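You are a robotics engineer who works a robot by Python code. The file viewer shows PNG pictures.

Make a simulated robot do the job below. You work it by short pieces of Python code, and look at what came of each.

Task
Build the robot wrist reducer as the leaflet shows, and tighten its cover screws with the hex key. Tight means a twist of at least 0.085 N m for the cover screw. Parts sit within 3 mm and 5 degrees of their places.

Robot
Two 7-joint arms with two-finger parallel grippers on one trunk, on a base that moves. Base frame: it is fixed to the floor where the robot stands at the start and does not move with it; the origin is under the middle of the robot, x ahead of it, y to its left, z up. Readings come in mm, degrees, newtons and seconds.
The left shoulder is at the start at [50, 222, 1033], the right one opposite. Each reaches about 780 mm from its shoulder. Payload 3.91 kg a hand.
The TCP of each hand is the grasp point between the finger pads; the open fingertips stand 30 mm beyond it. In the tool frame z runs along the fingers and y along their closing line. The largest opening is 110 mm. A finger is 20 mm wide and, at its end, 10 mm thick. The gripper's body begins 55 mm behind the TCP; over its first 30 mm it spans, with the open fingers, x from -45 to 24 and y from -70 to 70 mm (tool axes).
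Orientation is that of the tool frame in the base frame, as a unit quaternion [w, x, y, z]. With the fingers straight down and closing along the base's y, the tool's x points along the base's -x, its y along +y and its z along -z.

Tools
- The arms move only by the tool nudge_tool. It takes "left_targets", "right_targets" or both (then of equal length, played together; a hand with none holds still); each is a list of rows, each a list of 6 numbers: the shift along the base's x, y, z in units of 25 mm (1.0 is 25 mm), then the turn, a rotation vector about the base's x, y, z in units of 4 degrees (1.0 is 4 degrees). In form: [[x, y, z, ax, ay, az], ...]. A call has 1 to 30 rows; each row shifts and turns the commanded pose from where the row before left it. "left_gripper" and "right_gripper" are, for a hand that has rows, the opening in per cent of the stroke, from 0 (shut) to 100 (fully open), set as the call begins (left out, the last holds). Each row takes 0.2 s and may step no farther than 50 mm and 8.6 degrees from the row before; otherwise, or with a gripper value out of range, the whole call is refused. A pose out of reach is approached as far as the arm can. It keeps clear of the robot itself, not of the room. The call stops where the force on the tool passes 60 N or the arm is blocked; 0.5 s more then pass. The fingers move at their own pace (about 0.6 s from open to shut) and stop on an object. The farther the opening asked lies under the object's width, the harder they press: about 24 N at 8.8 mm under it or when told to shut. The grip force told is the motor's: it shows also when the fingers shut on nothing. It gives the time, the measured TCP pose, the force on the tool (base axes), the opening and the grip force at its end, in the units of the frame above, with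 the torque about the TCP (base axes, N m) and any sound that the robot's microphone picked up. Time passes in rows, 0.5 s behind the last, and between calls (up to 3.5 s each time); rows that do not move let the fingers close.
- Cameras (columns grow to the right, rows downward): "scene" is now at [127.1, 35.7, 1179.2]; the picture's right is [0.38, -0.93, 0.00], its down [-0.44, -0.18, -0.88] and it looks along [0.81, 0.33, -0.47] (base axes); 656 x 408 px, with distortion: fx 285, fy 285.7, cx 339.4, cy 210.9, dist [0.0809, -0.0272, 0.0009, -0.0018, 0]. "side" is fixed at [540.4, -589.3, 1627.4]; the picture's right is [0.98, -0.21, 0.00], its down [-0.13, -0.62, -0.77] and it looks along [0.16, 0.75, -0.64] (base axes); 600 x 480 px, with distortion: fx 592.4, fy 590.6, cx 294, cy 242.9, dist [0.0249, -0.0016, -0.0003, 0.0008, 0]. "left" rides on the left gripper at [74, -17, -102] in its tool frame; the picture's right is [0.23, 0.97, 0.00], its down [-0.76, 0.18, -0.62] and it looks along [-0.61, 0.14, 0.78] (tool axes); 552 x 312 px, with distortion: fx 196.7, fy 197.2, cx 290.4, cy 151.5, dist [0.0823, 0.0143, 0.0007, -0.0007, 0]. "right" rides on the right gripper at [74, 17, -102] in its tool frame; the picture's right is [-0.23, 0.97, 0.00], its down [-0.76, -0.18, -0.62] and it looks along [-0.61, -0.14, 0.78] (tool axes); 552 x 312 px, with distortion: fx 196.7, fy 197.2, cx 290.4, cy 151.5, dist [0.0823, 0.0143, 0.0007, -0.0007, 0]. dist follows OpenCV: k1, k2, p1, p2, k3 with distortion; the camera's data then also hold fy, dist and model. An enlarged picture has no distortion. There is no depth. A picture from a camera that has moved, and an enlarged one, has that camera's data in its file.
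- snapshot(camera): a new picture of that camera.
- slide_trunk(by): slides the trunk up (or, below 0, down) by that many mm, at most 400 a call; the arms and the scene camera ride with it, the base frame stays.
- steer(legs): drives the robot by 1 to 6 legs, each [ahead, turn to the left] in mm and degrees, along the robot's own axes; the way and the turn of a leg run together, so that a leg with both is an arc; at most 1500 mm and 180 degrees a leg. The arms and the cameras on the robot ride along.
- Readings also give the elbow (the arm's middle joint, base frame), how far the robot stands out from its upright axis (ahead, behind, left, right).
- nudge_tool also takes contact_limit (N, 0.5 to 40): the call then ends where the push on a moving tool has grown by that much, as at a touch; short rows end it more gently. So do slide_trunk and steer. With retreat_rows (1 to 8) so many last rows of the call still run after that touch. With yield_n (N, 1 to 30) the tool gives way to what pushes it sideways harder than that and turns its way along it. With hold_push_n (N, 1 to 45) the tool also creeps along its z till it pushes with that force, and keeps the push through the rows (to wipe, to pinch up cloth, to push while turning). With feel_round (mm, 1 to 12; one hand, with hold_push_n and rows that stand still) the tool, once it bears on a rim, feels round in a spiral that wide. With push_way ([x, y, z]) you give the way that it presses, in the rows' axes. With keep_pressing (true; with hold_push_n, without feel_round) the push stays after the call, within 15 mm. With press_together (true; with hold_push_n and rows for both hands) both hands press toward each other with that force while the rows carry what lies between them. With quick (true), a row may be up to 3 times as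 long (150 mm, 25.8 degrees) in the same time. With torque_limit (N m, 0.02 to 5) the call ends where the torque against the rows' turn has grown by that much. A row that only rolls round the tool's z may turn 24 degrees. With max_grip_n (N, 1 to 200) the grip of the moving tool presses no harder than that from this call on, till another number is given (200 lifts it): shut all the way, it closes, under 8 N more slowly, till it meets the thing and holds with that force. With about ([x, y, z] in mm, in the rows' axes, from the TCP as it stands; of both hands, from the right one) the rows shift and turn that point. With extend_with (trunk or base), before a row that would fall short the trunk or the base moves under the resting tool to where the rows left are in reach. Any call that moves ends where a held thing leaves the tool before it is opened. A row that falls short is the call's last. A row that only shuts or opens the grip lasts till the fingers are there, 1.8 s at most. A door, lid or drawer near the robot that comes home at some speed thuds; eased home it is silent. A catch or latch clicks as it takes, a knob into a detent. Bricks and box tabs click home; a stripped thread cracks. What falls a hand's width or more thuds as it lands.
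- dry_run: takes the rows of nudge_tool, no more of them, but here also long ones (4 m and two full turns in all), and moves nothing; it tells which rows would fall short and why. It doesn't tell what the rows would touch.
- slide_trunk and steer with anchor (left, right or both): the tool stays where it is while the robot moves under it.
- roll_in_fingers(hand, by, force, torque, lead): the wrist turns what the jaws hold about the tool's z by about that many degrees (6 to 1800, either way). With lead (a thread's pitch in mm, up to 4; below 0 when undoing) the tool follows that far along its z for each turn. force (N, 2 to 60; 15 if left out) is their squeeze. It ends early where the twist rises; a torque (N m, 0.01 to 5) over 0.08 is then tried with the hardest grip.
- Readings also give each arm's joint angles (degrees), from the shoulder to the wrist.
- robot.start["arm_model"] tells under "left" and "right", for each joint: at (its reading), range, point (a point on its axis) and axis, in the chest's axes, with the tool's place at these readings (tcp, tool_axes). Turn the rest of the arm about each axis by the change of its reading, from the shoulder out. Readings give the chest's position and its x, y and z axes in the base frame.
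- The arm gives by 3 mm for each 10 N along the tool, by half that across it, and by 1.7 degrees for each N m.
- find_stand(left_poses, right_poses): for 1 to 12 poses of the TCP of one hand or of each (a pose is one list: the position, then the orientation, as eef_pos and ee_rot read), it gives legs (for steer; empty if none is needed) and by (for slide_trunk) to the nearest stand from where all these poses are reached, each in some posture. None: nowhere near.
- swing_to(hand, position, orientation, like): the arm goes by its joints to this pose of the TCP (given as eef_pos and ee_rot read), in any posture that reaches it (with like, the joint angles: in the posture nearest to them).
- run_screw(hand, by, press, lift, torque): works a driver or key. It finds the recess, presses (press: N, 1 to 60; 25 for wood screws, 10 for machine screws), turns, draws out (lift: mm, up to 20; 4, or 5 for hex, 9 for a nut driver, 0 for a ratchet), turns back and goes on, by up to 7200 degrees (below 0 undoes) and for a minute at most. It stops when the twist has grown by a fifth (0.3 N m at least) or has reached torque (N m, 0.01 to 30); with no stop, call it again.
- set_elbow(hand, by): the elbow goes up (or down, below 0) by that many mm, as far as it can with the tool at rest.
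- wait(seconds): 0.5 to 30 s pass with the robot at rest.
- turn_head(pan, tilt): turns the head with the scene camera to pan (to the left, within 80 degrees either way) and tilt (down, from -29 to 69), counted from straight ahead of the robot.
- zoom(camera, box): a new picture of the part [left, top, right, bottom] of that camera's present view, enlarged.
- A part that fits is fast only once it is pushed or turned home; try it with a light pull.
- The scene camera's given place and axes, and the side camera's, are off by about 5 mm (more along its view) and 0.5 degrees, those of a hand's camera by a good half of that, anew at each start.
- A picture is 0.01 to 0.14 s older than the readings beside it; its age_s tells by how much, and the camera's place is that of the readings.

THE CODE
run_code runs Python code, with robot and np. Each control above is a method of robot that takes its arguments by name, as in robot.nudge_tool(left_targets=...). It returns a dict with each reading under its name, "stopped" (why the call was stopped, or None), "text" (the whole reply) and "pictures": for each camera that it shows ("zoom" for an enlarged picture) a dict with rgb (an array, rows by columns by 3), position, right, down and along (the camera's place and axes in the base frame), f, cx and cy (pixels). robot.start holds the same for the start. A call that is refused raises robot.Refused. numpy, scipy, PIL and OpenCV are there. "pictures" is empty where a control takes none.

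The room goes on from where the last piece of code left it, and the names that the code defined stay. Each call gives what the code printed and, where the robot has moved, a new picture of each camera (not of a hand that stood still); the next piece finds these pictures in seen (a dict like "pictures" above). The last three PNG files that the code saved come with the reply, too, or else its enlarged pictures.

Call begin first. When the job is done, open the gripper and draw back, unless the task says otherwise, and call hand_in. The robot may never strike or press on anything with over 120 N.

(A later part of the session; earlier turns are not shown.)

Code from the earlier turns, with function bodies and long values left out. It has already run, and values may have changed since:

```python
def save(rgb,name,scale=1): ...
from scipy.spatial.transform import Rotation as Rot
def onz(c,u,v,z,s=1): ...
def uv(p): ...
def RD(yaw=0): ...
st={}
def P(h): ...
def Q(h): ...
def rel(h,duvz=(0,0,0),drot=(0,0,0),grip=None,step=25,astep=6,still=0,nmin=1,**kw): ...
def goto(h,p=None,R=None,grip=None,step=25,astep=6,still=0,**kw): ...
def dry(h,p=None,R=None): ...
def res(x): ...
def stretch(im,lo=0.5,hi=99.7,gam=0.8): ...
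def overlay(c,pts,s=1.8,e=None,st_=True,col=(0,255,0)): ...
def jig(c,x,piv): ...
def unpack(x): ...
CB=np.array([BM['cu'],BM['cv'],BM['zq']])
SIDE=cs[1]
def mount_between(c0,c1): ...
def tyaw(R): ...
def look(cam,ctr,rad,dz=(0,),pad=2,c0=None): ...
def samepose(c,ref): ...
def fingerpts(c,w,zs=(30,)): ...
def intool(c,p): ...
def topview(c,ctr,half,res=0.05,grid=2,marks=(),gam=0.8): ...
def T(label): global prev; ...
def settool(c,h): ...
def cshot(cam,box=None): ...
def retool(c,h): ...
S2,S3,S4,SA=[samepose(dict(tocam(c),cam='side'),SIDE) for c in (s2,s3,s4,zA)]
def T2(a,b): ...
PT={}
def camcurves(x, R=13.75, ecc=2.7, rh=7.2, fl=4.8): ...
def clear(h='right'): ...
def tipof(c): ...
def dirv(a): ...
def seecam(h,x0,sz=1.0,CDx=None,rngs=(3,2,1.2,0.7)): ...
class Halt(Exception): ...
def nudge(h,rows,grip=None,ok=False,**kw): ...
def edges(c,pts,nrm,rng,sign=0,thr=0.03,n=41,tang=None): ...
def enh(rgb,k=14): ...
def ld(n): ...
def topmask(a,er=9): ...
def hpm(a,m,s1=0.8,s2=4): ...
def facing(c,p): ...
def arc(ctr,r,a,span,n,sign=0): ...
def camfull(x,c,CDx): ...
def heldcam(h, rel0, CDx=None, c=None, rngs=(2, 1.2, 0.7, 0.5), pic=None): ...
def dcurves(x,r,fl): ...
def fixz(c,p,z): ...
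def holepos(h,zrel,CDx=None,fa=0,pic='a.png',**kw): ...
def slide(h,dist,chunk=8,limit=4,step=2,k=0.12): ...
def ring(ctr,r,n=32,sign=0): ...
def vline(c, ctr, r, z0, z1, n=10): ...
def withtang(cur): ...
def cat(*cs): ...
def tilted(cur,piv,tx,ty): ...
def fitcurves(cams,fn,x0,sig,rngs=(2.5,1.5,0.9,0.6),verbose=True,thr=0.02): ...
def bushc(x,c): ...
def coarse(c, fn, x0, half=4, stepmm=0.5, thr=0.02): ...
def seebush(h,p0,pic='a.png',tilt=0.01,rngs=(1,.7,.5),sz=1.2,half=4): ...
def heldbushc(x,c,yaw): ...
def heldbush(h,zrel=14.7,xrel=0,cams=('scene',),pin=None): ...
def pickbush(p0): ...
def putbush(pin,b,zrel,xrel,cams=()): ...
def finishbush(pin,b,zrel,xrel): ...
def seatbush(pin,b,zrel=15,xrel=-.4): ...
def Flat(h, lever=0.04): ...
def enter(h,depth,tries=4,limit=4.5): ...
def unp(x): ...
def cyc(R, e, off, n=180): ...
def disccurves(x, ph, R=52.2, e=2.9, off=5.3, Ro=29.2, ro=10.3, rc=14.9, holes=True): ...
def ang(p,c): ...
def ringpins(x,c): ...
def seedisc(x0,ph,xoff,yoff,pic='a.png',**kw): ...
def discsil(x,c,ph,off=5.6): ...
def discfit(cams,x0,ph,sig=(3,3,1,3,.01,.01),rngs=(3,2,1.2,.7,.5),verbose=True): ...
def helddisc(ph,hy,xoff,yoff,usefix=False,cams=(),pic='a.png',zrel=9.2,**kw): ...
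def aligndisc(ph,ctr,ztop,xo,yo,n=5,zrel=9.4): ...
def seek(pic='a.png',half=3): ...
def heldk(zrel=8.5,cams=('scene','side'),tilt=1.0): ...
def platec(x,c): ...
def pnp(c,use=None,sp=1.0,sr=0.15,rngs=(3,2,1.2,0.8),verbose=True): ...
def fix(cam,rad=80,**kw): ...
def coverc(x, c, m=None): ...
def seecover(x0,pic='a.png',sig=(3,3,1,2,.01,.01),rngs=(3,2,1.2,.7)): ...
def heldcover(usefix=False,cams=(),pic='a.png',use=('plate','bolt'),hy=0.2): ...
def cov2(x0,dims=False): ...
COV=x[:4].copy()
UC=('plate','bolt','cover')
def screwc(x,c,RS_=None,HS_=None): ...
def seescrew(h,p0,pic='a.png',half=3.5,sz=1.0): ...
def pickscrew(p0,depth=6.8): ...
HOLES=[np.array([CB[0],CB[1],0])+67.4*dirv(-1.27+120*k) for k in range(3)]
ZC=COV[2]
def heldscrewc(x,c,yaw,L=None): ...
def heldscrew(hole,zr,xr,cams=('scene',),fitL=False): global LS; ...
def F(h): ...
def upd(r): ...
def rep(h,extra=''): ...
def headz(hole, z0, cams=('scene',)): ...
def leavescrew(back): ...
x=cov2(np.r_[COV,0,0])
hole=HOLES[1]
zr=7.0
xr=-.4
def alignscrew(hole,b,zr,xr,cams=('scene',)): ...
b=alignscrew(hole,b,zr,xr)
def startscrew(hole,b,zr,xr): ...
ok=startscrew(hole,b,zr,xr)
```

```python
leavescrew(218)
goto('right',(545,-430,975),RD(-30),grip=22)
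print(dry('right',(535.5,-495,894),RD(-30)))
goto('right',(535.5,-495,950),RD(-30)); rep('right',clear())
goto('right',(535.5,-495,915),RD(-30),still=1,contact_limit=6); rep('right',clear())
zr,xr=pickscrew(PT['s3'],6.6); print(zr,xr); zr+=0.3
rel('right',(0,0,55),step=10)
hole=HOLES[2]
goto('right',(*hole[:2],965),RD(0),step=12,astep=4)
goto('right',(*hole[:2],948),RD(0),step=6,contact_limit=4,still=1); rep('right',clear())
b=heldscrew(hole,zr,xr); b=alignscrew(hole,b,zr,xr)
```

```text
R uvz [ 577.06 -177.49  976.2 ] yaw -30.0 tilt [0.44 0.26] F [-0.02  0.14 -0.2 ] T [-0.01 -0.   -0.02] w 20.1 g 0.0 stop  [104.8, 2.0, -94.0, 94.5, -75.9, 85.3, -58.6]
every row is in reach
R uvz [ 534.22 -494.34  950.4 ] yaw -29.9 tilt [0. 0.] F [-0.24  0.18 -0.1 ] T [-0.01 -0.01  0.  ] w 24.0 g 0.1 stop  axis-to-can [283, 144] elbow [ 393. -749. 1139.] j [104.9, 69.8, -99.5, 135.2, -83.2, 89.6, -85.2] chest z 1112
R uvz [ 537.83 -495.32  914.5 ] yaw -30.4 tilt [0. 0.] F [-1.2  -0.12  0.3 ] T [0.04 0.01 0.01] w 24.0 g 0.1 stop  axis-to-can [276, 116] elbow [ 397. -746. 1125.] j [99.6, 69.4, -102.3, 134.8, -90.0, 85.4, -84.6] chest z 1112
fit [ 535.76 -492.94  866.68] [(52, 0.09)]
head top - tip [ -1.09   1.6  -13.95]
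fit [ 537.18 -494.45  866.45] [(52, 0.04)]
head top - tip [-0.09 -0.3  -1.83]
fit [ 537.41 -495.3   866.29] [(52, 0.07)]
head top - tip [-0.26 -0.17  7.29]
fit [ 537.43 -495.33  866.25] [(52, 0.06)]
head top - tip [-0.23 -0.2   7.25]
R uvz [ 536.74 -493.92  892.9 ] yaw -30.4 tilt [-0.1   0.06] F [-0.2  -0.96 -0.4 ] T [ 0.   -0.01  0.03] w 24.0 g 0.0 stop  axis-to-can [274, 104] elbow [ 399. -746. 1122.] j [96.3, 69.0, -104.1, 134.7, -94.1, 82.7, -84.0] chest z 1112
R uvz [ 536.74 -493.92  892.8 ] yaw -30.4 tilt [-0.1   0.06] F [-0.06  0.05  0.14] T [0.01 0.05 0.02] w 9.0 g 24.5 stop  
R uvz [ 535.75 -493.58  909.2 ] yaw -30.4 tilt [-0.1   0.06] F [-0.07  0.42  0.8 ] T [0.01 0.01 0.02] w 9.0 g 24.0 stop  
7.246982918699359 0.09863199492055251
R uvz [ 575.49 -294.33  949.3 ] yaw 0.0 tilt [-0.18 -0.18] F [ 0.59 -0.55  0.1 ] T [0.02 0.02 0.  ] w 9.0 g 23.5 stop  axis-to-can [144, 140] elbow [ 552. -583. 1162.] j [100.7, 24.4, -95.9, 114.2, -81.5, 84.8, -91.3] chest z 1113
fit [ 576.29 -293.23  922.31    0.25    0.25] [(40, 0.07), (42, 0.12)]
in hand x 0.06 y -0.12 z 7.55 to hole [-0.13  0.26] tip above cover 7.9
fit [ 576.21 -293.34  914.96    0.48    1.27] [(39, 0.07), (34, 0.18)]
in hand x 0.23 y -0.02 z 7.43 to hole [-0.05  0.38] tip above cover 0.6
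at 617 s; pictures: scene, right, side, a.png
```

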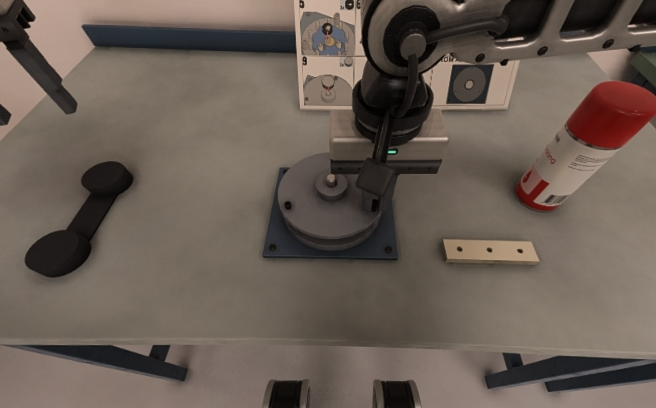

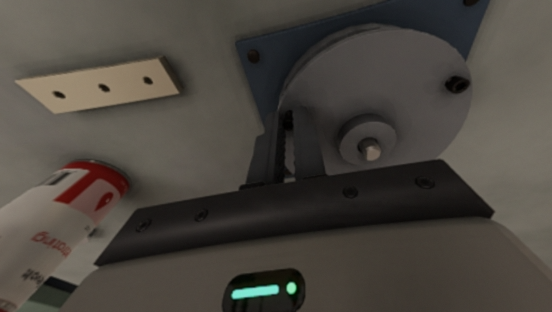

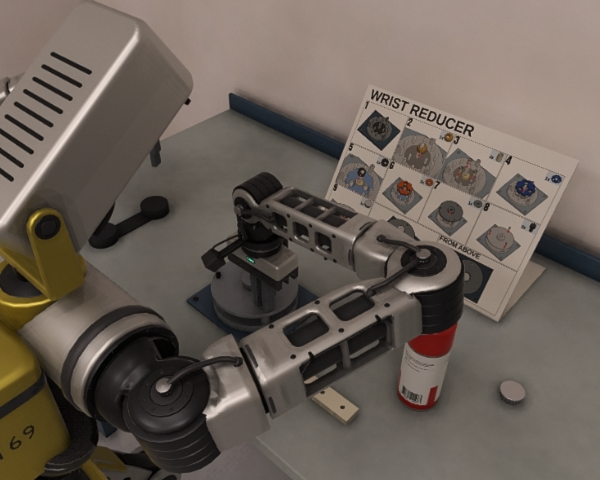

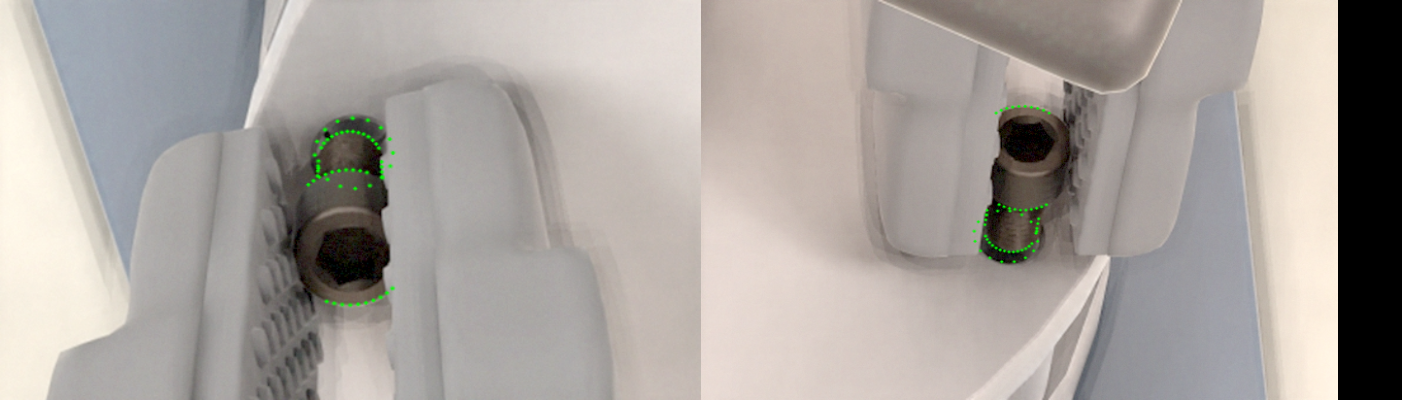

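```python
ok=startscrew(hole,b,zr,xr); print(ok,clear())
if ok:
    leavescrew(210)
    goto('right',(640,-330,1030),RD(-30)); rep('right',clear())
    fs=fix('scene',use=UC); c=samepose(look('scene',[CB[0],CB[1],900],80,(-7,14)),fs); save(c['rgb'],'b.png',1.5)
    SA2=samepose(look('scene',[812,-285,848],58,(0,5)),fs); save(SA2['rgb'],'c.png',1.6)
```

```text
R uvz [ 577.29 -294.39  937.4 ] yaw 0.0 tilt [-0.18 -0.18] F [ 0.19  0.08 -0.2 ] T [-0.02  0.01  0.  ] w 9.0 g 23.5 stop  
fit [ 577.07 -293.27  910.33    0.13    1.61] [(41, 0.09)]
in hand x 0.44 y -0.05 z 7.49 to hole [-0.91  0.31] tip above cover -4.0
STOPPED stopped in row 9 (right hand): the force on the tool changed by as much as was asked; the commanded pose now lies on the row's line, as far along as the tool got
R uvz [ 576.74 -292.77  933.3 ] yaw 0.0 tilt [-0.04 -0.11] F [-0.14 -0.02 -0.5 ] T [ 0.04 -0.05  0.01] w 9.0 g 24.0 stop stopped in row 9 (right hand): the force 
fit [ 577.18 -293.07  906.97    0.3    -0.01] [(28, 0.08)]
in hand x 0.01 y -0.06 z 7.55 to hole [-1.03  0.11] tip above cover -7.4
R uvz [ 576.28 -293.06  932.9 ] yaw -119.9 tilt [-0.02  0.11] F [ 0.72 -0.05  2.93] T [-0.02  0.    0.01] w 9.0 g 24.7 stop  [103.4, 23.8, -101.1, 114.4, -81.0, 79.8, 28.4]
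pnp right [-0.05 -0.49 -1.47 -0.   -0.02 -0.11] n 181 med 0.25 ('tcp', array([ 576.1 , -294.09,  933.42]), 'yaw -119.87')
R uvz [ 575.78 -293.07  932.7 ] yaw 120.1 tilt [0.41 0.06] F [1.35 0.48 3.36] T [ 0.   -0.01 -0.02] w 9.0 g 24.5 stop  [107.6, 22.8, -105.6, 114.6, -78.7, 75.7, 148.1]
pnp right [ 0.45  0.57 -0.99 -0.07  0.12 -0.06] n 193 med 0.30 ('tcp', array([ 575.78, -292.  ,  932.83]), 'yaw 120.05')
R uvz [ 575.78 -293.07  932.8 ] yaw 120.1 tilt [0.41 0.06] F [ 0.06  0.33 -3.08] T [-0.01  0.02 -0.02] w 9.0 g 24.0 stop  
pnp right [ 0.38  0.6  -1.   -0.05  0.11 -0.06] n 196 med 0.31 ('tcp', array([ 575.76, -292.03,  932.83]), 'yaw 120.05')
True axis-to-can [170, 160] elbow [ 549. -573. 1190.] j [107.6, 22.8, -105.5, 114.6, -78.7, 75.7, 148.1] chest z 1109
R uvz [ 576.66 -292.71  975.5 ] yaw -29.9 tilt [-0.06 -0.1 ] F [0.2 0.1 0. ] T [ 0.    0.   -0.02] w 20.0 g 0.1 stop  [97.3, 24.6, -87.1, 113.4, -81.6, 92.8, -61.0]
R uvz [ 637.53 -332.75 1030.7 ] yaw -30.0 tilt [-0.16 -0.03] F [ 0.09  0.3  -0.3 ] T [-0.01 -0.03  0.03] w 20.0 g 0.0 stop  axis-to-can [153, 152] elbow [ 544. -603. 1167.] j [101.3, 28.3, -83.5, 100.7, -77.8, 99.7, -76.0] chest z 1114
pnp scene [ 0.85 -0.05  0.88 -0.02  0.11 -0.01] n 334 med 0.15
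at 646 s; pictures: scene, right, side, a.png, b.png, c.png
```

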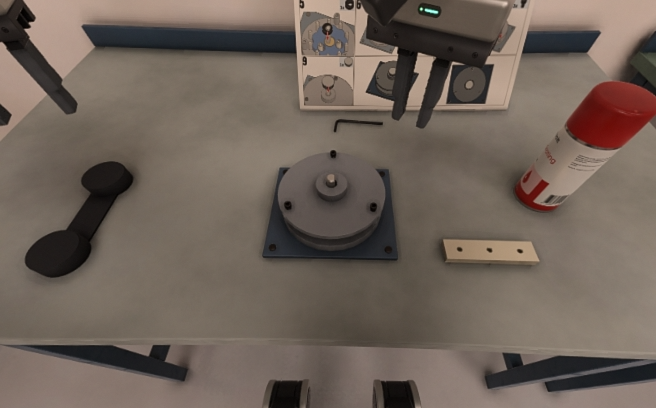

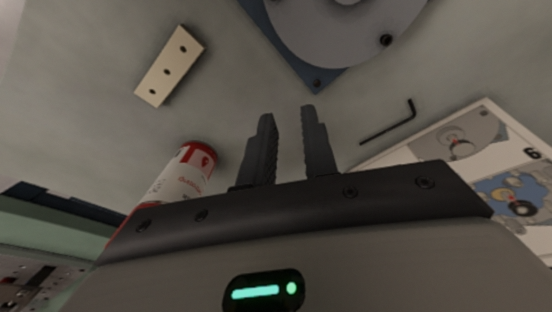

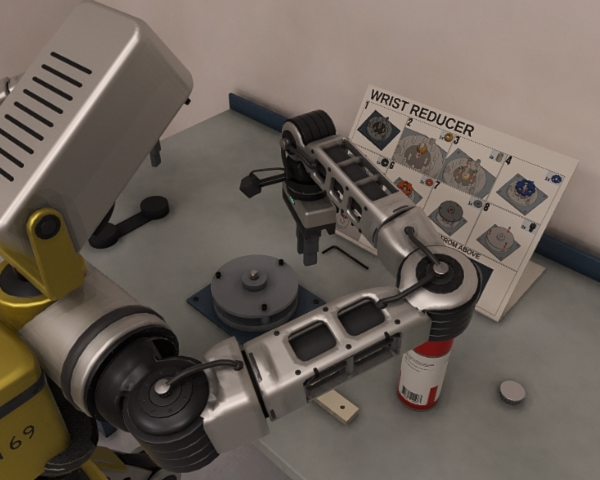

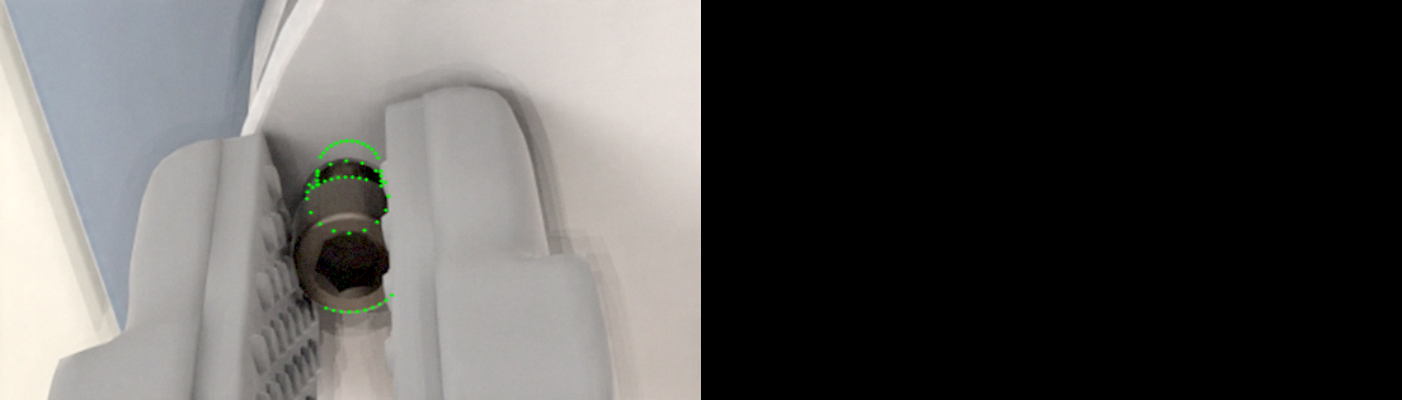

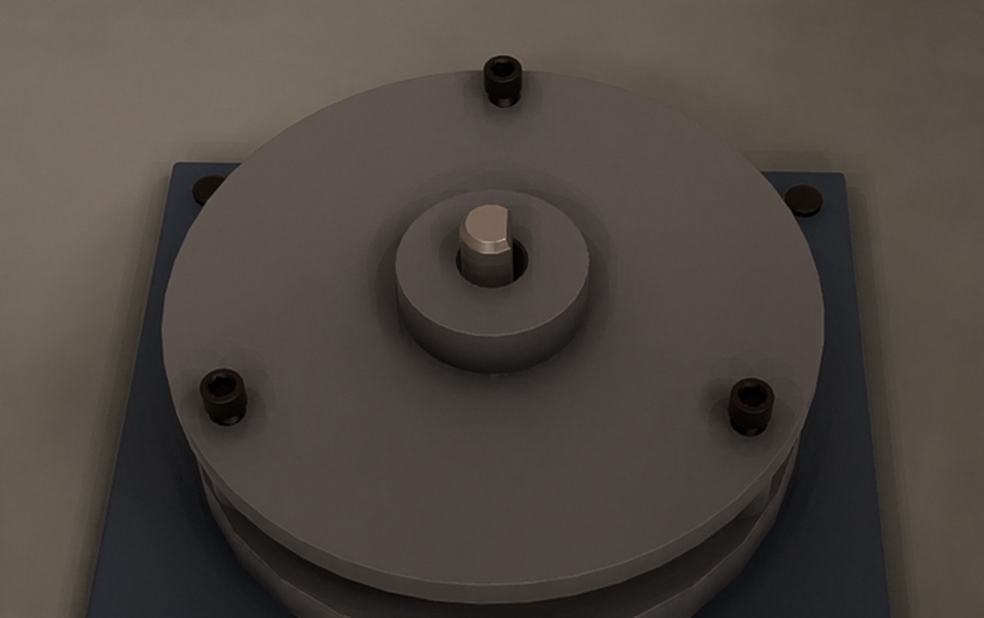

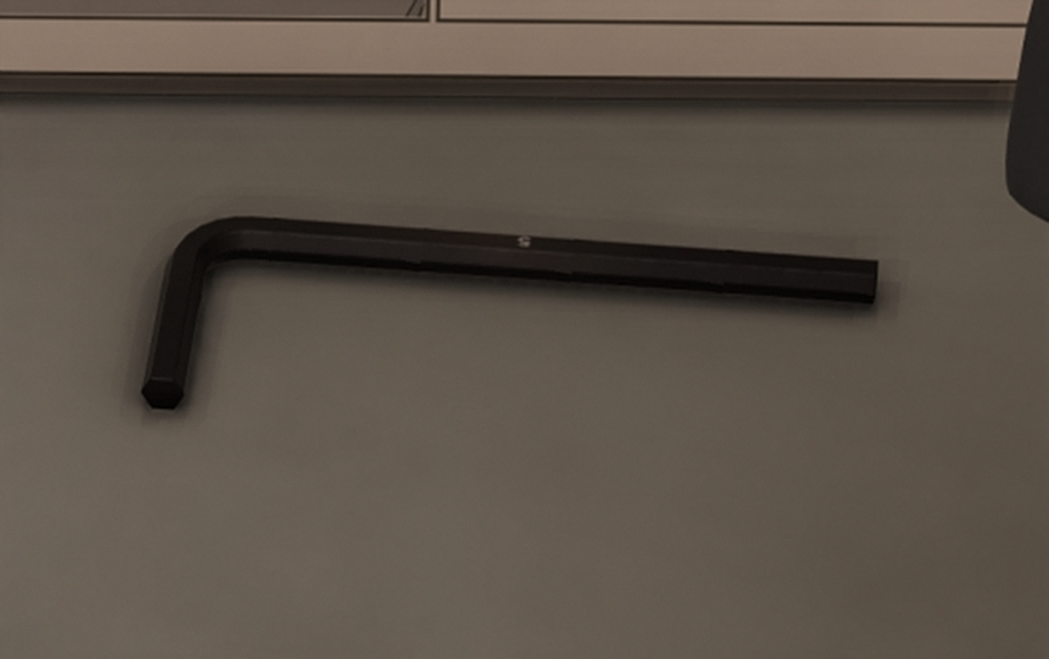

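```python
import inspect
a=robot.snapshot(camera='scene'); b=robot.snapshot(camera='side')
save(a['pictures']['scene']['rgb'],'a.png',1.6); save(b['pictures']['side']['rgb'],'b.png',1.6)
save(SA2['rgb'],'c.png',1.6)
print(T2((SA2,195,235),(SA,652,484)),T2((SA2,876,280),(SA,857,614)),T2((SA2,162,393),(SA,585,521)))
for p in [(195,235),(876,280),(162,393)]: print(onz(SA2,*p,848.6,1.6))
for p in [(652,484),(857,614),(585,521)]: print(onz(SA,*p,848.6,1.6))
```

```text
(array([ 829.49, -241.88,  848.51]), [0.77, 0.77]) (array([ 821.78, -333.09,  848.42]), [0.26, 0.26]) (array([ 799.16, -237.46,  847.9 ]), [0.1, 0.1])
[ 830.58 -241.65  848.6 ]
[ 821.14 -333.07  848.6 ]
[ 798.16 -237.51  848.6 ]
[ 828.41 -242.59  848.6 ]
[ 821.95 -333.01  848.6 ]
[ 798.65 -237.88  848.6 ]
at 646 s; pictures: a.png, b.png, c.png
```

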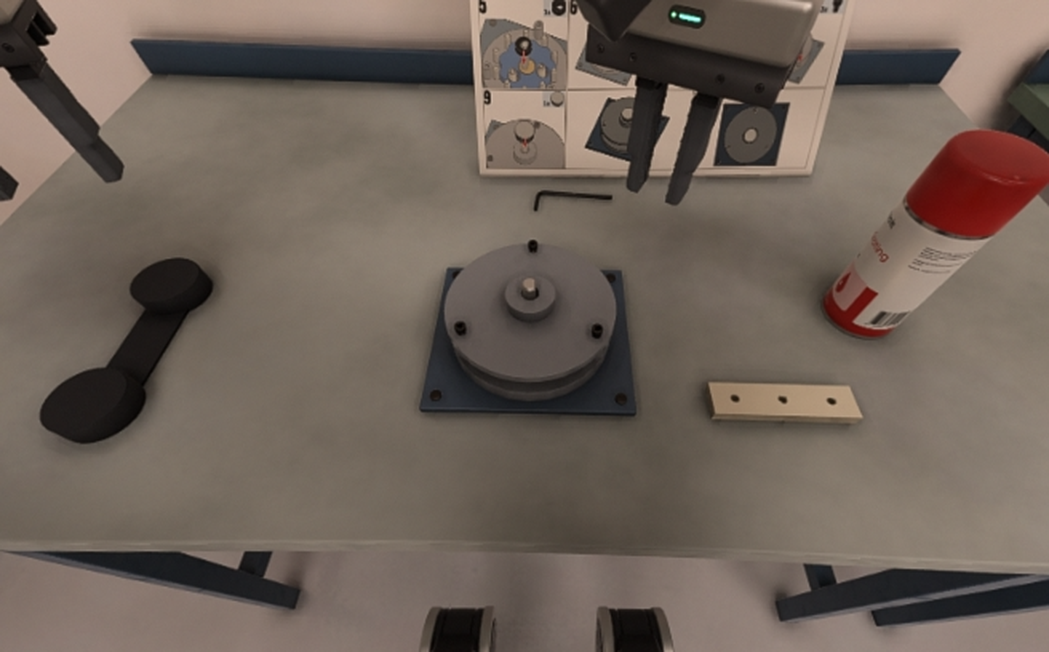

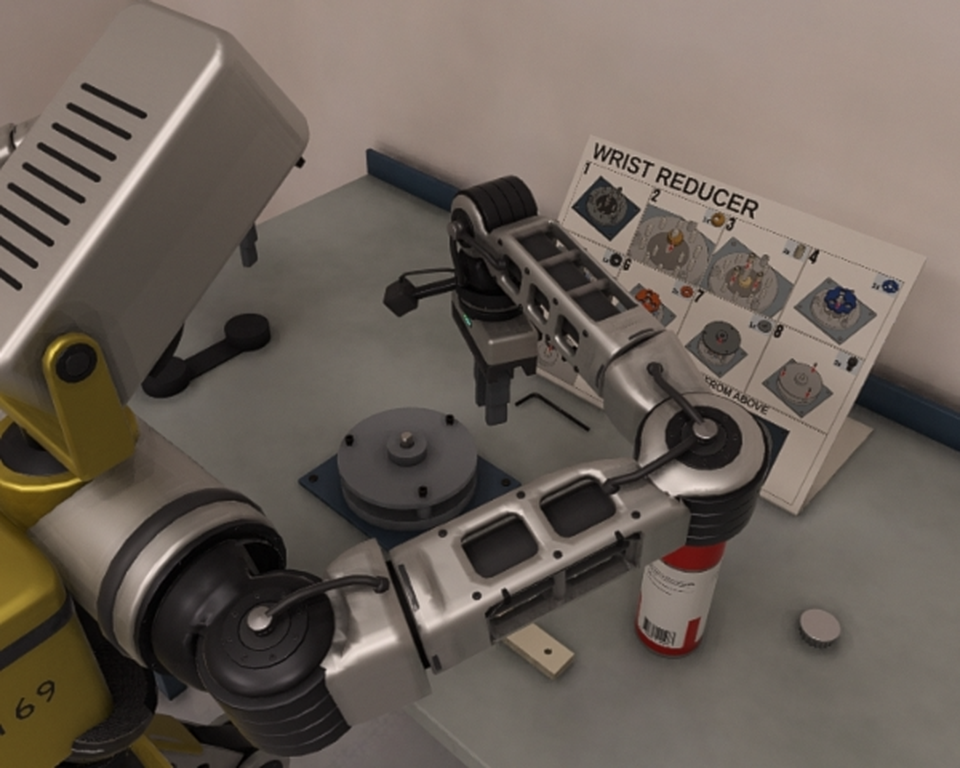

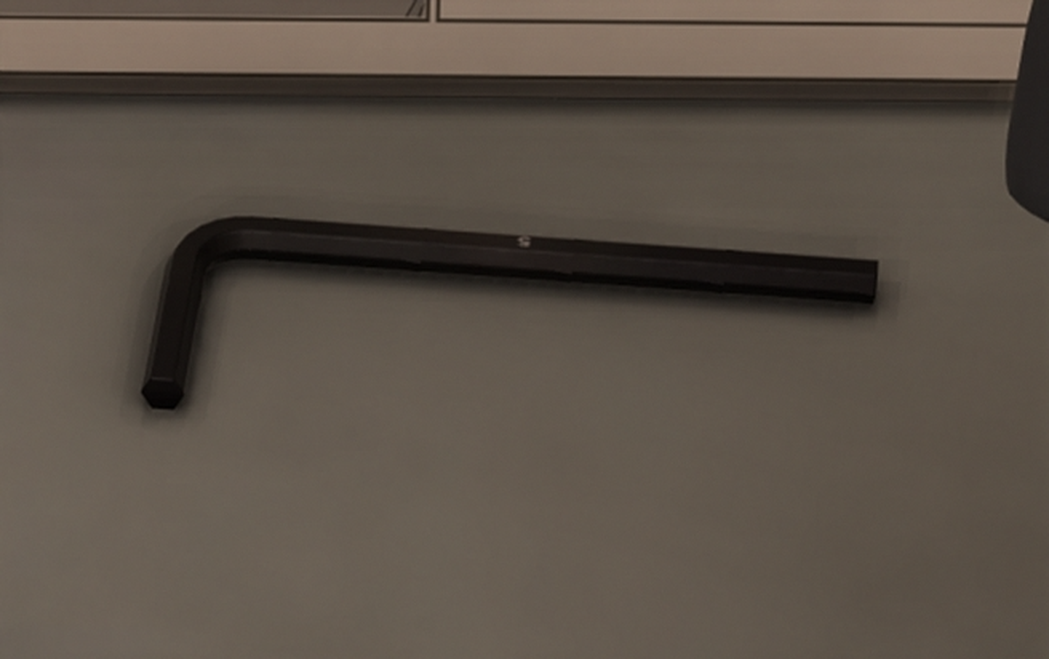

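```python
print(st['text'])
print(dry('right',(824,-310,881),RD(-95)))
print(dry('right',(823,-318,900),RD(-95)))
c=look('scene',uv(P('right')),30,(-40,60)); save(stretch(c['rgb']),'a.png',1.6)
c=look('side',uv(P('right')),30,(-40,60)); save(stretch(c['rgb']),'b.png',1.6)
pts=np.array([uv(P('right')+Q('right').apply([x,y,z])) for x in(-10,10) for y in (-10,10) for z in range(-50,35,10)])
save(overlay(c,pts,1.6),'b.png')
```

```text
clock: 645.7
left_eef_pos: [461.0, 454.3, 1029.1]
left_ee_rot: [0.001, -0.465, 0.885, 0.001]
left_force: [0.0, -0.4, -0.2]
left_ft_torque: [0.02, -0.02, -0.01]
left_grip_width: 55.3
left_grasp_force: 0.0
left_joint angles: [93.5, 68.1, -74.1, 101.7, -84.7, 108.5, -125.6]
left_elbow: [186.2, 430.6, 1127.0]
right_eef_pos: [711.9, 101.8, 1030.7]
right_ee_rot: [-0.001, -0.05, 0.999, -0.001]
right_force: [-0.1, 0.3, -0.3]
right_ft_torque: [0.01, -0.03, 0.03]
right_grip_width: 20.0
right_grasp_force: 0.0
right_joint angles: [101.3, 28.3, -83.5, 100.7, -77.8, 99.7, -76.0]
right_elbow: [793.3, -172.1, 1166.6]
right joints allow a turn about the tool's z of: [280.0, -90.0]
trunk travel left (down, up): [-351.0, 131.0]
robot x, y, heading: [331.4, -75.3, 35.9]
stands out: [462.0, 293.0, 556.0, 405.0]
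chest position: [330.4, -73.7, 1113.5]
chest axes: [[0.8122, 0.5833, 0.0], [-0.5833, 0.8122, 0.0], [0.0, 0.0, 1.0]]
head pan, tilt: [-0.1, 55.0]
every row is in reach
every row is in reach
at 646 s; pictures: scene, side, a.png, b.png
```

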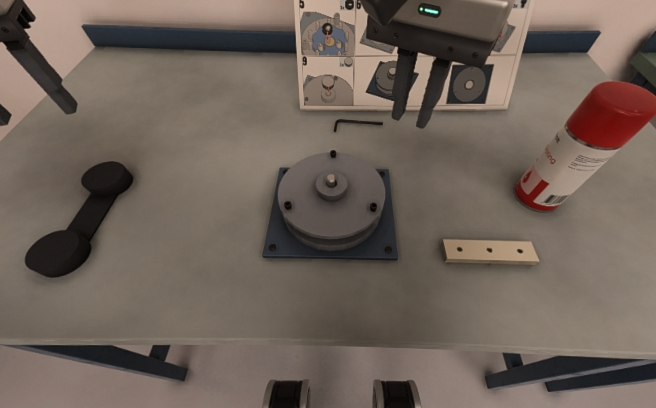

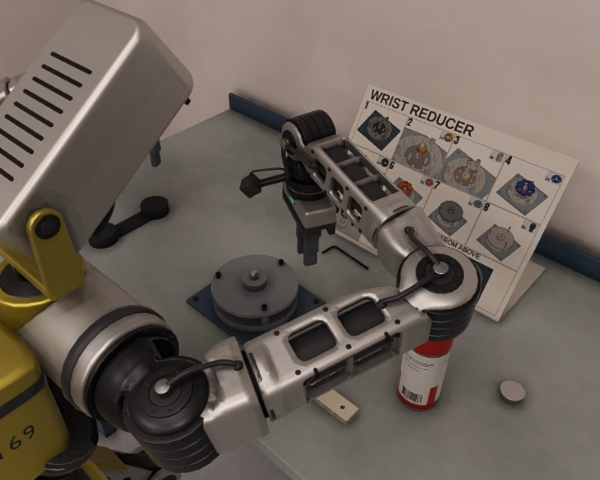

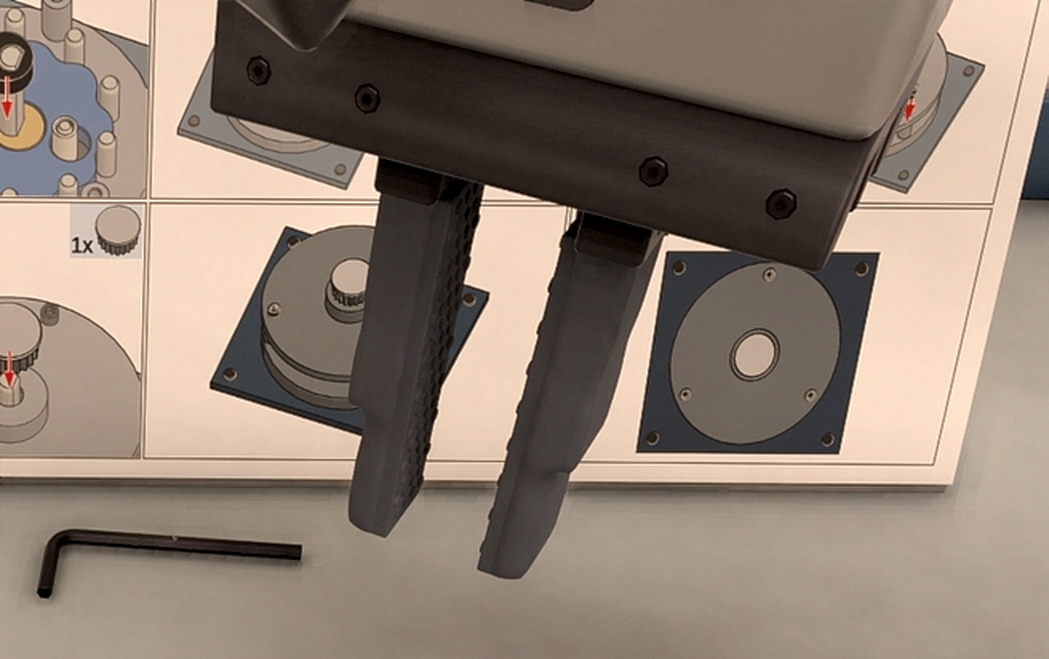

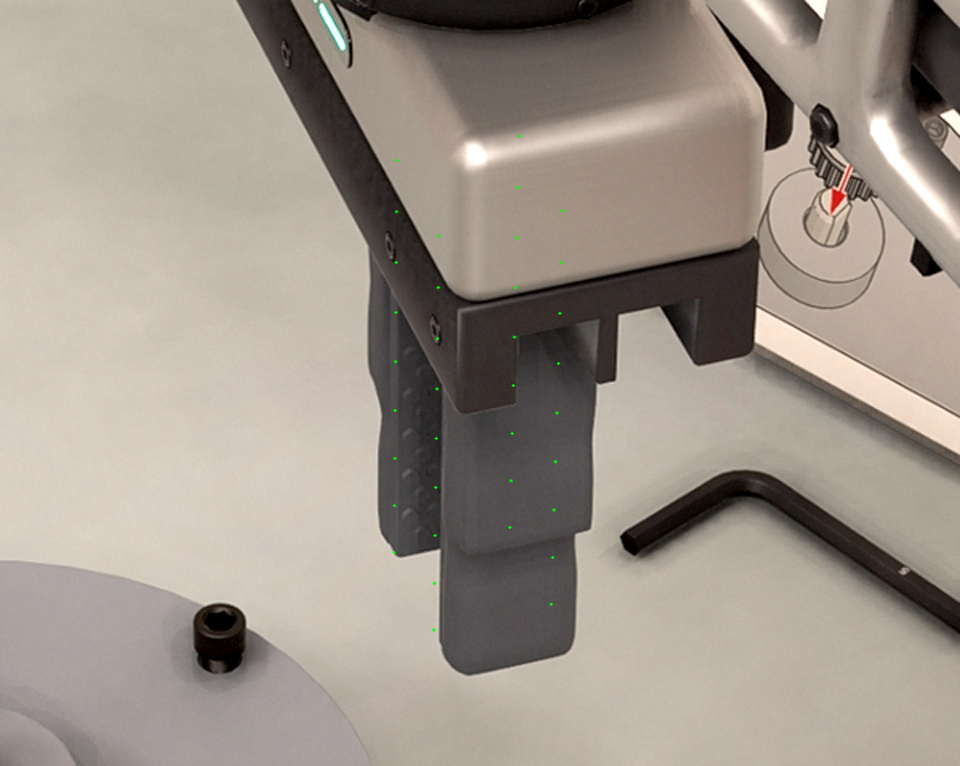

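```python
goto('right',(700,-325,1030),RD(-95.3),grip=15,still=2); rep('right'); print(clear())
cs=fix('scene',use=UC)
c1=samepose(cshot('scene',[280,0,420,140]),cs); save(stretch(c1['rgb']),'a.png',1.6)
c2=cshot('right'); save(stretch(c2['rgb']),'b.png',1.6)
c3=samepose(cshot('side',[310,80,590,330]),SIDE); save(stretch(c3['rgb']),'c.png',1.6)
```

```text
R uvz [ 701.77 -322.52 1027.4 ] yaw -95.4 tilt [ 0.09 -0.21] F [ 0.3   0.16 -0.02] T [0.03 0.03 0.  ] w 16.3 g 0.0 stop  
axis-to-can [160, 159] elbow [ 549. -567. 1179.] j [104.5, 21.4, -89.9, 82.7, -77.4, 97.1, -22.5] chest z 1108
pnp scene [ 0.59  0.04  0.63 -0.04  0.07  0.  ] n 335 med 0.14
at 648 s; pictures: scene, right, side, a.png, b.png, c.png
```

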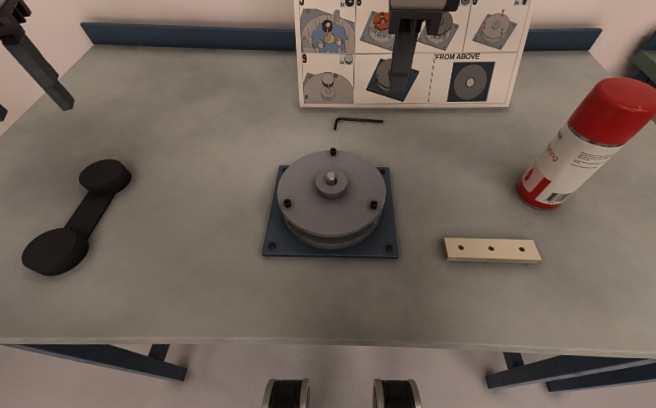

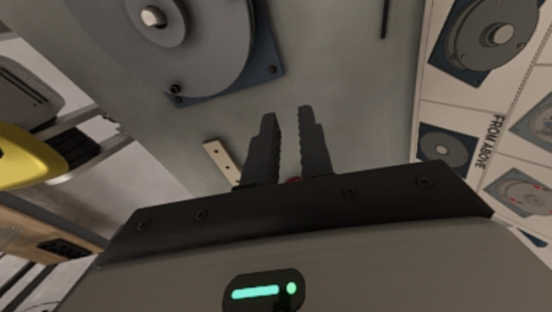

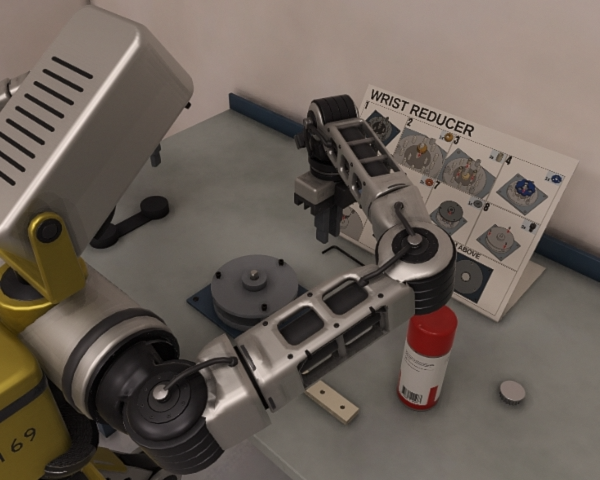

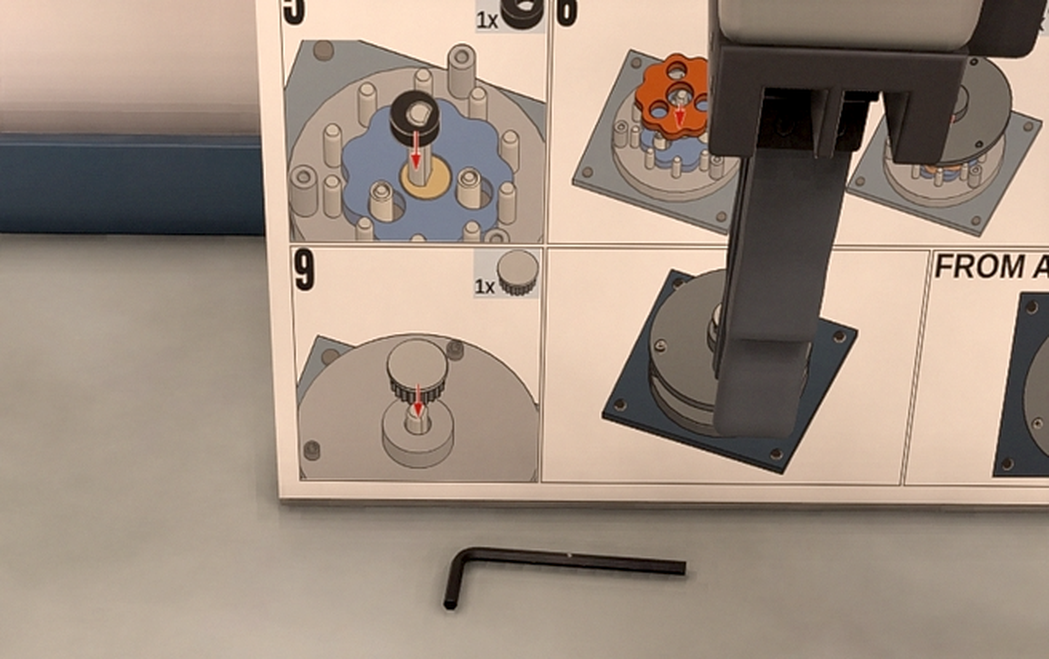

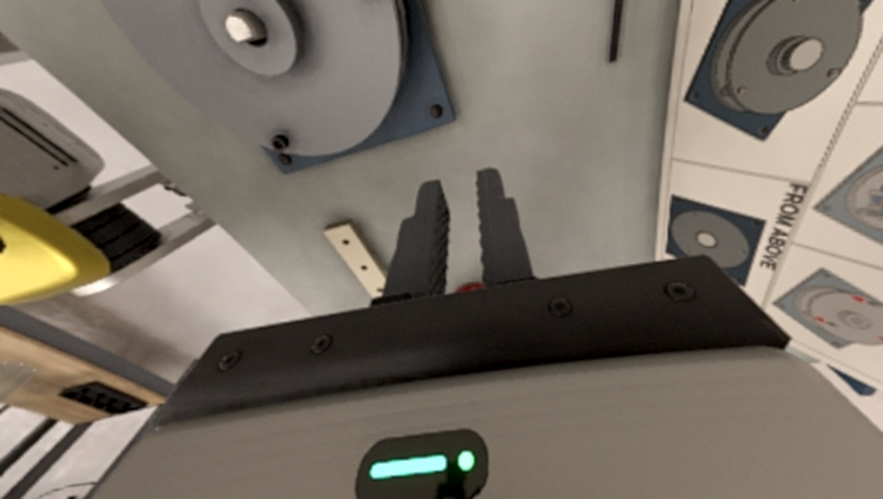

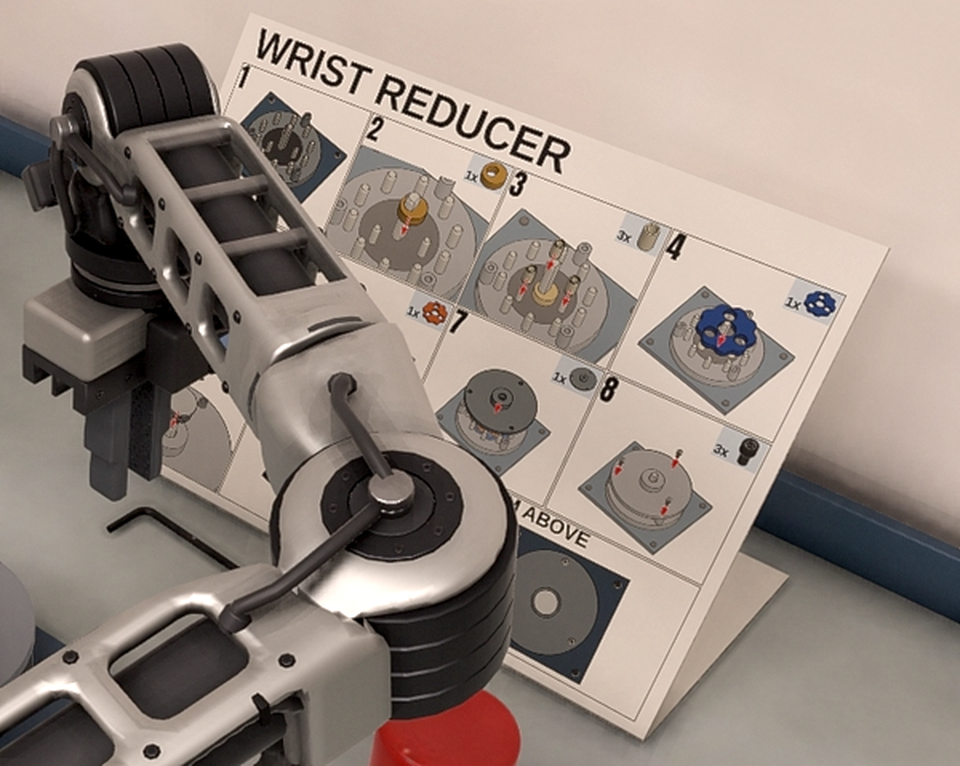

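```python
for a,b in [((c1,940,266),(c2,797,187)),((c1,781,472),(c2,685,100)),((c1,857,329),(c2,765,140)),((c1,543,482),(c3,217,491)),((c1,904,485),(c2,671,160))]:
    print(T2(a,b))
print(onz(c1,280,498,848,1.6),onz(c1,1040,505,848,1.6),onz(c3,645,740,848,1.6))
ck=samepose(look('scene',(818,-285,848),55),cs); save(stretch(ck['rgb']),'a.png',1.6)
```

```text
(array([ 907.01, -431.22,  926.26]), [0.35, 0.35])
(array([ 869.08, -375.29,  859.82]), [0.42, 0.42])
(array([ 895.95, -400.73,  906.49]), [0.67, 0.67])
(array([ 864.14, -275.32,  860.07]), [1.24, 1.24])
(array([ 865.56, -427.36,  856.11]), [0.27, 0.27])
[ 868.25 -164.2   848.  ] [ 863.58 -486.96  848.  ] [ 862.55 -586.6   848.  ]
at 648 s; pictures: a.png
```

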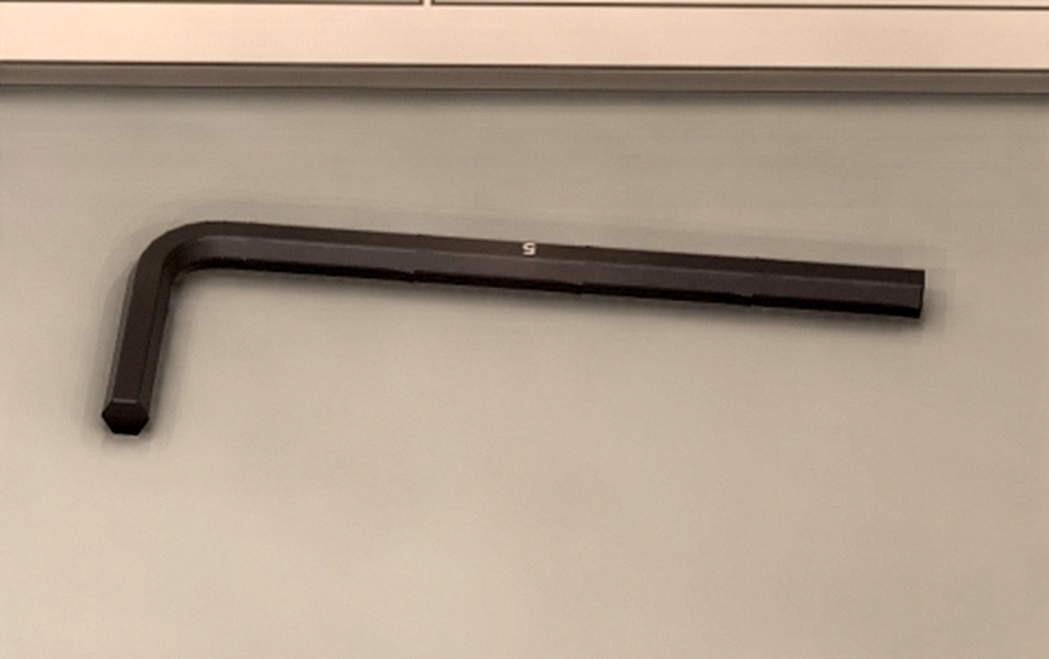

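```python
KL,KS=92.5,32.0
HEX=np.array([[np.cos(t),np.sin(t)] for t in np.radians(np.arange(0,360,60))])*2.887
def hexbar(c,p0,d,e1,e2,segs,end=True,dens=1.0):
    # bar from free end p0 along d; hex corners on e1
    vs=HEX[:,:1]*e1+HEX[:,1:]*e2; view=p0+d*20-c['position']; view/=np.linalg.norm(view)
    s=np.cross(d,view); s/=np.linalg.norm(s); out=[]
    for sg in(1,-1):
        w=vs[np.argmax(vs@s*sg)]
        for a,b in segs:
            t=np.linspace(a,b,max(2,int((b-a)*dens)))[:,None]; n=len(t)
            out.append((p0+t*d+w,np.tile(s*sg,(n,1)),np.ones(n),np.tile(d,(n,1))))
    if end:
        v0=p0-c['position']; facing_=(v0@d)>0
        for k in range(6):
            a,b=vs[k],vs[(k+1)%6]; fn_=(a+b)/np.linalg.norm(a+b); vis=(fn_@(v0+(a+b)/2))<0
            if vis!=facing_:
                tg=(b-a)/np.linalg.norm(b-a); nn=np.cross(tg,v0); nn/=np.linalg.norm(nn)
                if abs(nn@d)<0.3: continue
                if nn@d>0: nn=-nn
                t=np.linspace(.25,.75,4)[:,None]; out.append((p0+a+t*(b-a),np.tile(nn,(4,1)),np.ones(4),np.tile(tg,(4,1))))
    return out
def keyc(c,p,R,ls=((2,80),),ss=((2,20),),le=True,se=True,L=None,S=None):
    # key frame: origin long tip, z from bend to tip, x along short arm
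    L=KL if L is None else L; S=KS if S is None else S
    x,y,z=R.as_matrix().T; o=[]
    if ls or le: o+=hexbar(c,p,-z,x,y,ls,le)
    if ss or se: o+=hexbar(c,p-z*L+x*S,-x,z,y,ss,se)
    return tuple(np.concatenate([k[i] for k in o]) for i in range(4))
def keyflat(a):
    z=np.array([np.cos(np.radians(a)),np.sin(np.radians(a)),0]); x=np.array([z[1],-z[0],0]); return Rot.from_matrix(np.c_[x,np.cross(z,x),z])
fn=lambda x,c: keyc(c,np.array([x[0],x[1],x[2]]),keyflat(x[3]),L=x[4],S=x[5])
xk=fitcurves([ck,SA],fn,[821.5,-333,848.6,-95.3,92.5,32],[3,3,.3,3,3,3],rngs=(1.5,1,.6,.4))
save(overlay(ck,fn(xk,ck)[0],1.6),'a.png'); save(overlay(SA,fn(xk,SA)[0],1.6),'b.png')
```

```text
fit [ 821.83 -333.3   848.05  -96.36   92.79   33.27] [(212, 0.11), (212, 0.14)]
at 648 s; pictures: a.png, b.png
```

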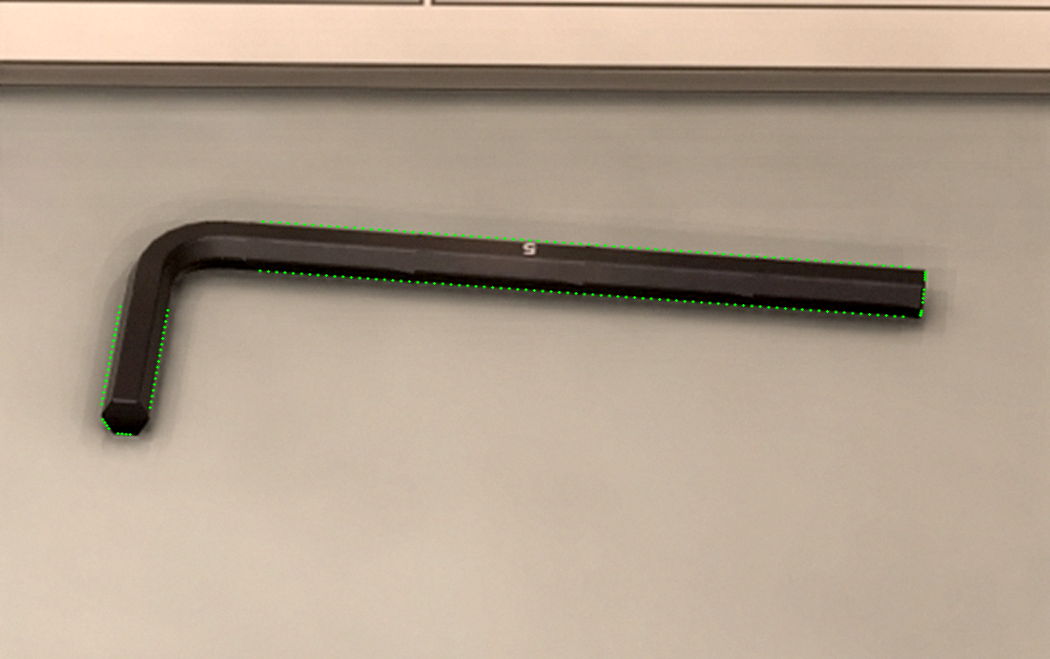

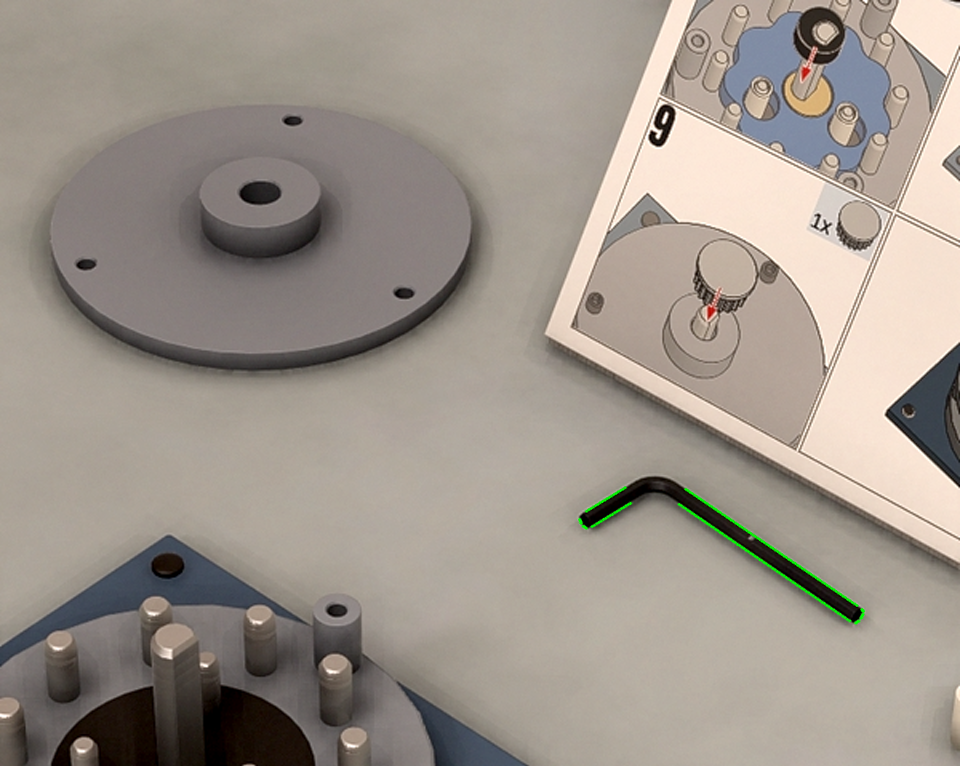

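```python
KL,KS=92.8,33.2; KEY0=(np.array([821.8,-333.3,848.6]),keyflat(-96.36))
GA=KEY0[0]+KEY0[1].apply([0,0,-30]); print(GA)
goto('right',(800,-308,960),RD(-96.4),still=1); rep('right'); print(clear())
goto('right',(GA[0]-1,GA[1],900),RD(-96.4),step=10,still=2,contact_limit=6); rep('right'); print(clear())
c=look('right',KEY0[0]+KEY0[1].apply([8,0,-40]),55)
fn=lambda x,c: keyc(c,np.array([x[0],x[1],x[2]]),keyflat(x[3]),ls=((42,80),),se=True,le=False)
x0=[821.8,-333.3,848.6,-96.36]
x=fitcurves([c],fn,coarse(c,fn,x0),[3,3,.1,2],rngs=(1.5,1,.6,.4))
print('grip pt - tip',x[:3]+keyflat(x[3]).apply([0,0,-30])-tipof(c),tyaw(c['tR']))
save(overlay(c,fn(x,c)[0],1.6),'a.png')
```

```text
[ 825.12 -303.48  848.6 ]
R uvz [ 799.92 -306.23  959.8 ] yaw -96.2 tilt [-0.42 -0.19] F [-0.28 -0.05  0.7 ] T [-0.   -0.04  0.  ] w 16.3 g 0.1 stop  
axis-to-can [130, 130] elbow [ 576. -483. 1138.] j [96.1, 5.1, -93.7, 46.5, -83.3, 92.3, -42.4] chest z 1108
R uvz [ 823.98 -306.16  902.6 ] yaw -96.3 tilt [ 0.05 -0.1 ] F [ 0.04 -0.29 -0.01] T [ 0.   -0.01  0.01] w 16.3 g 0.1 stop  
axis-to-can [124, 124] elbow [ 573. -451. 1106.] j [89.9, -1.1, -95.5, 33.0, -85.6, 86.9, -49.8] chest z 1108
fit [ 821.03 -332.27  848.6   -96.15] [(124, 0.09)]
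grip pt - tip [  0.16   3.36 -20.39] -96.18614565733407
at 653 s; pictures: scene, right, side, a.png
```

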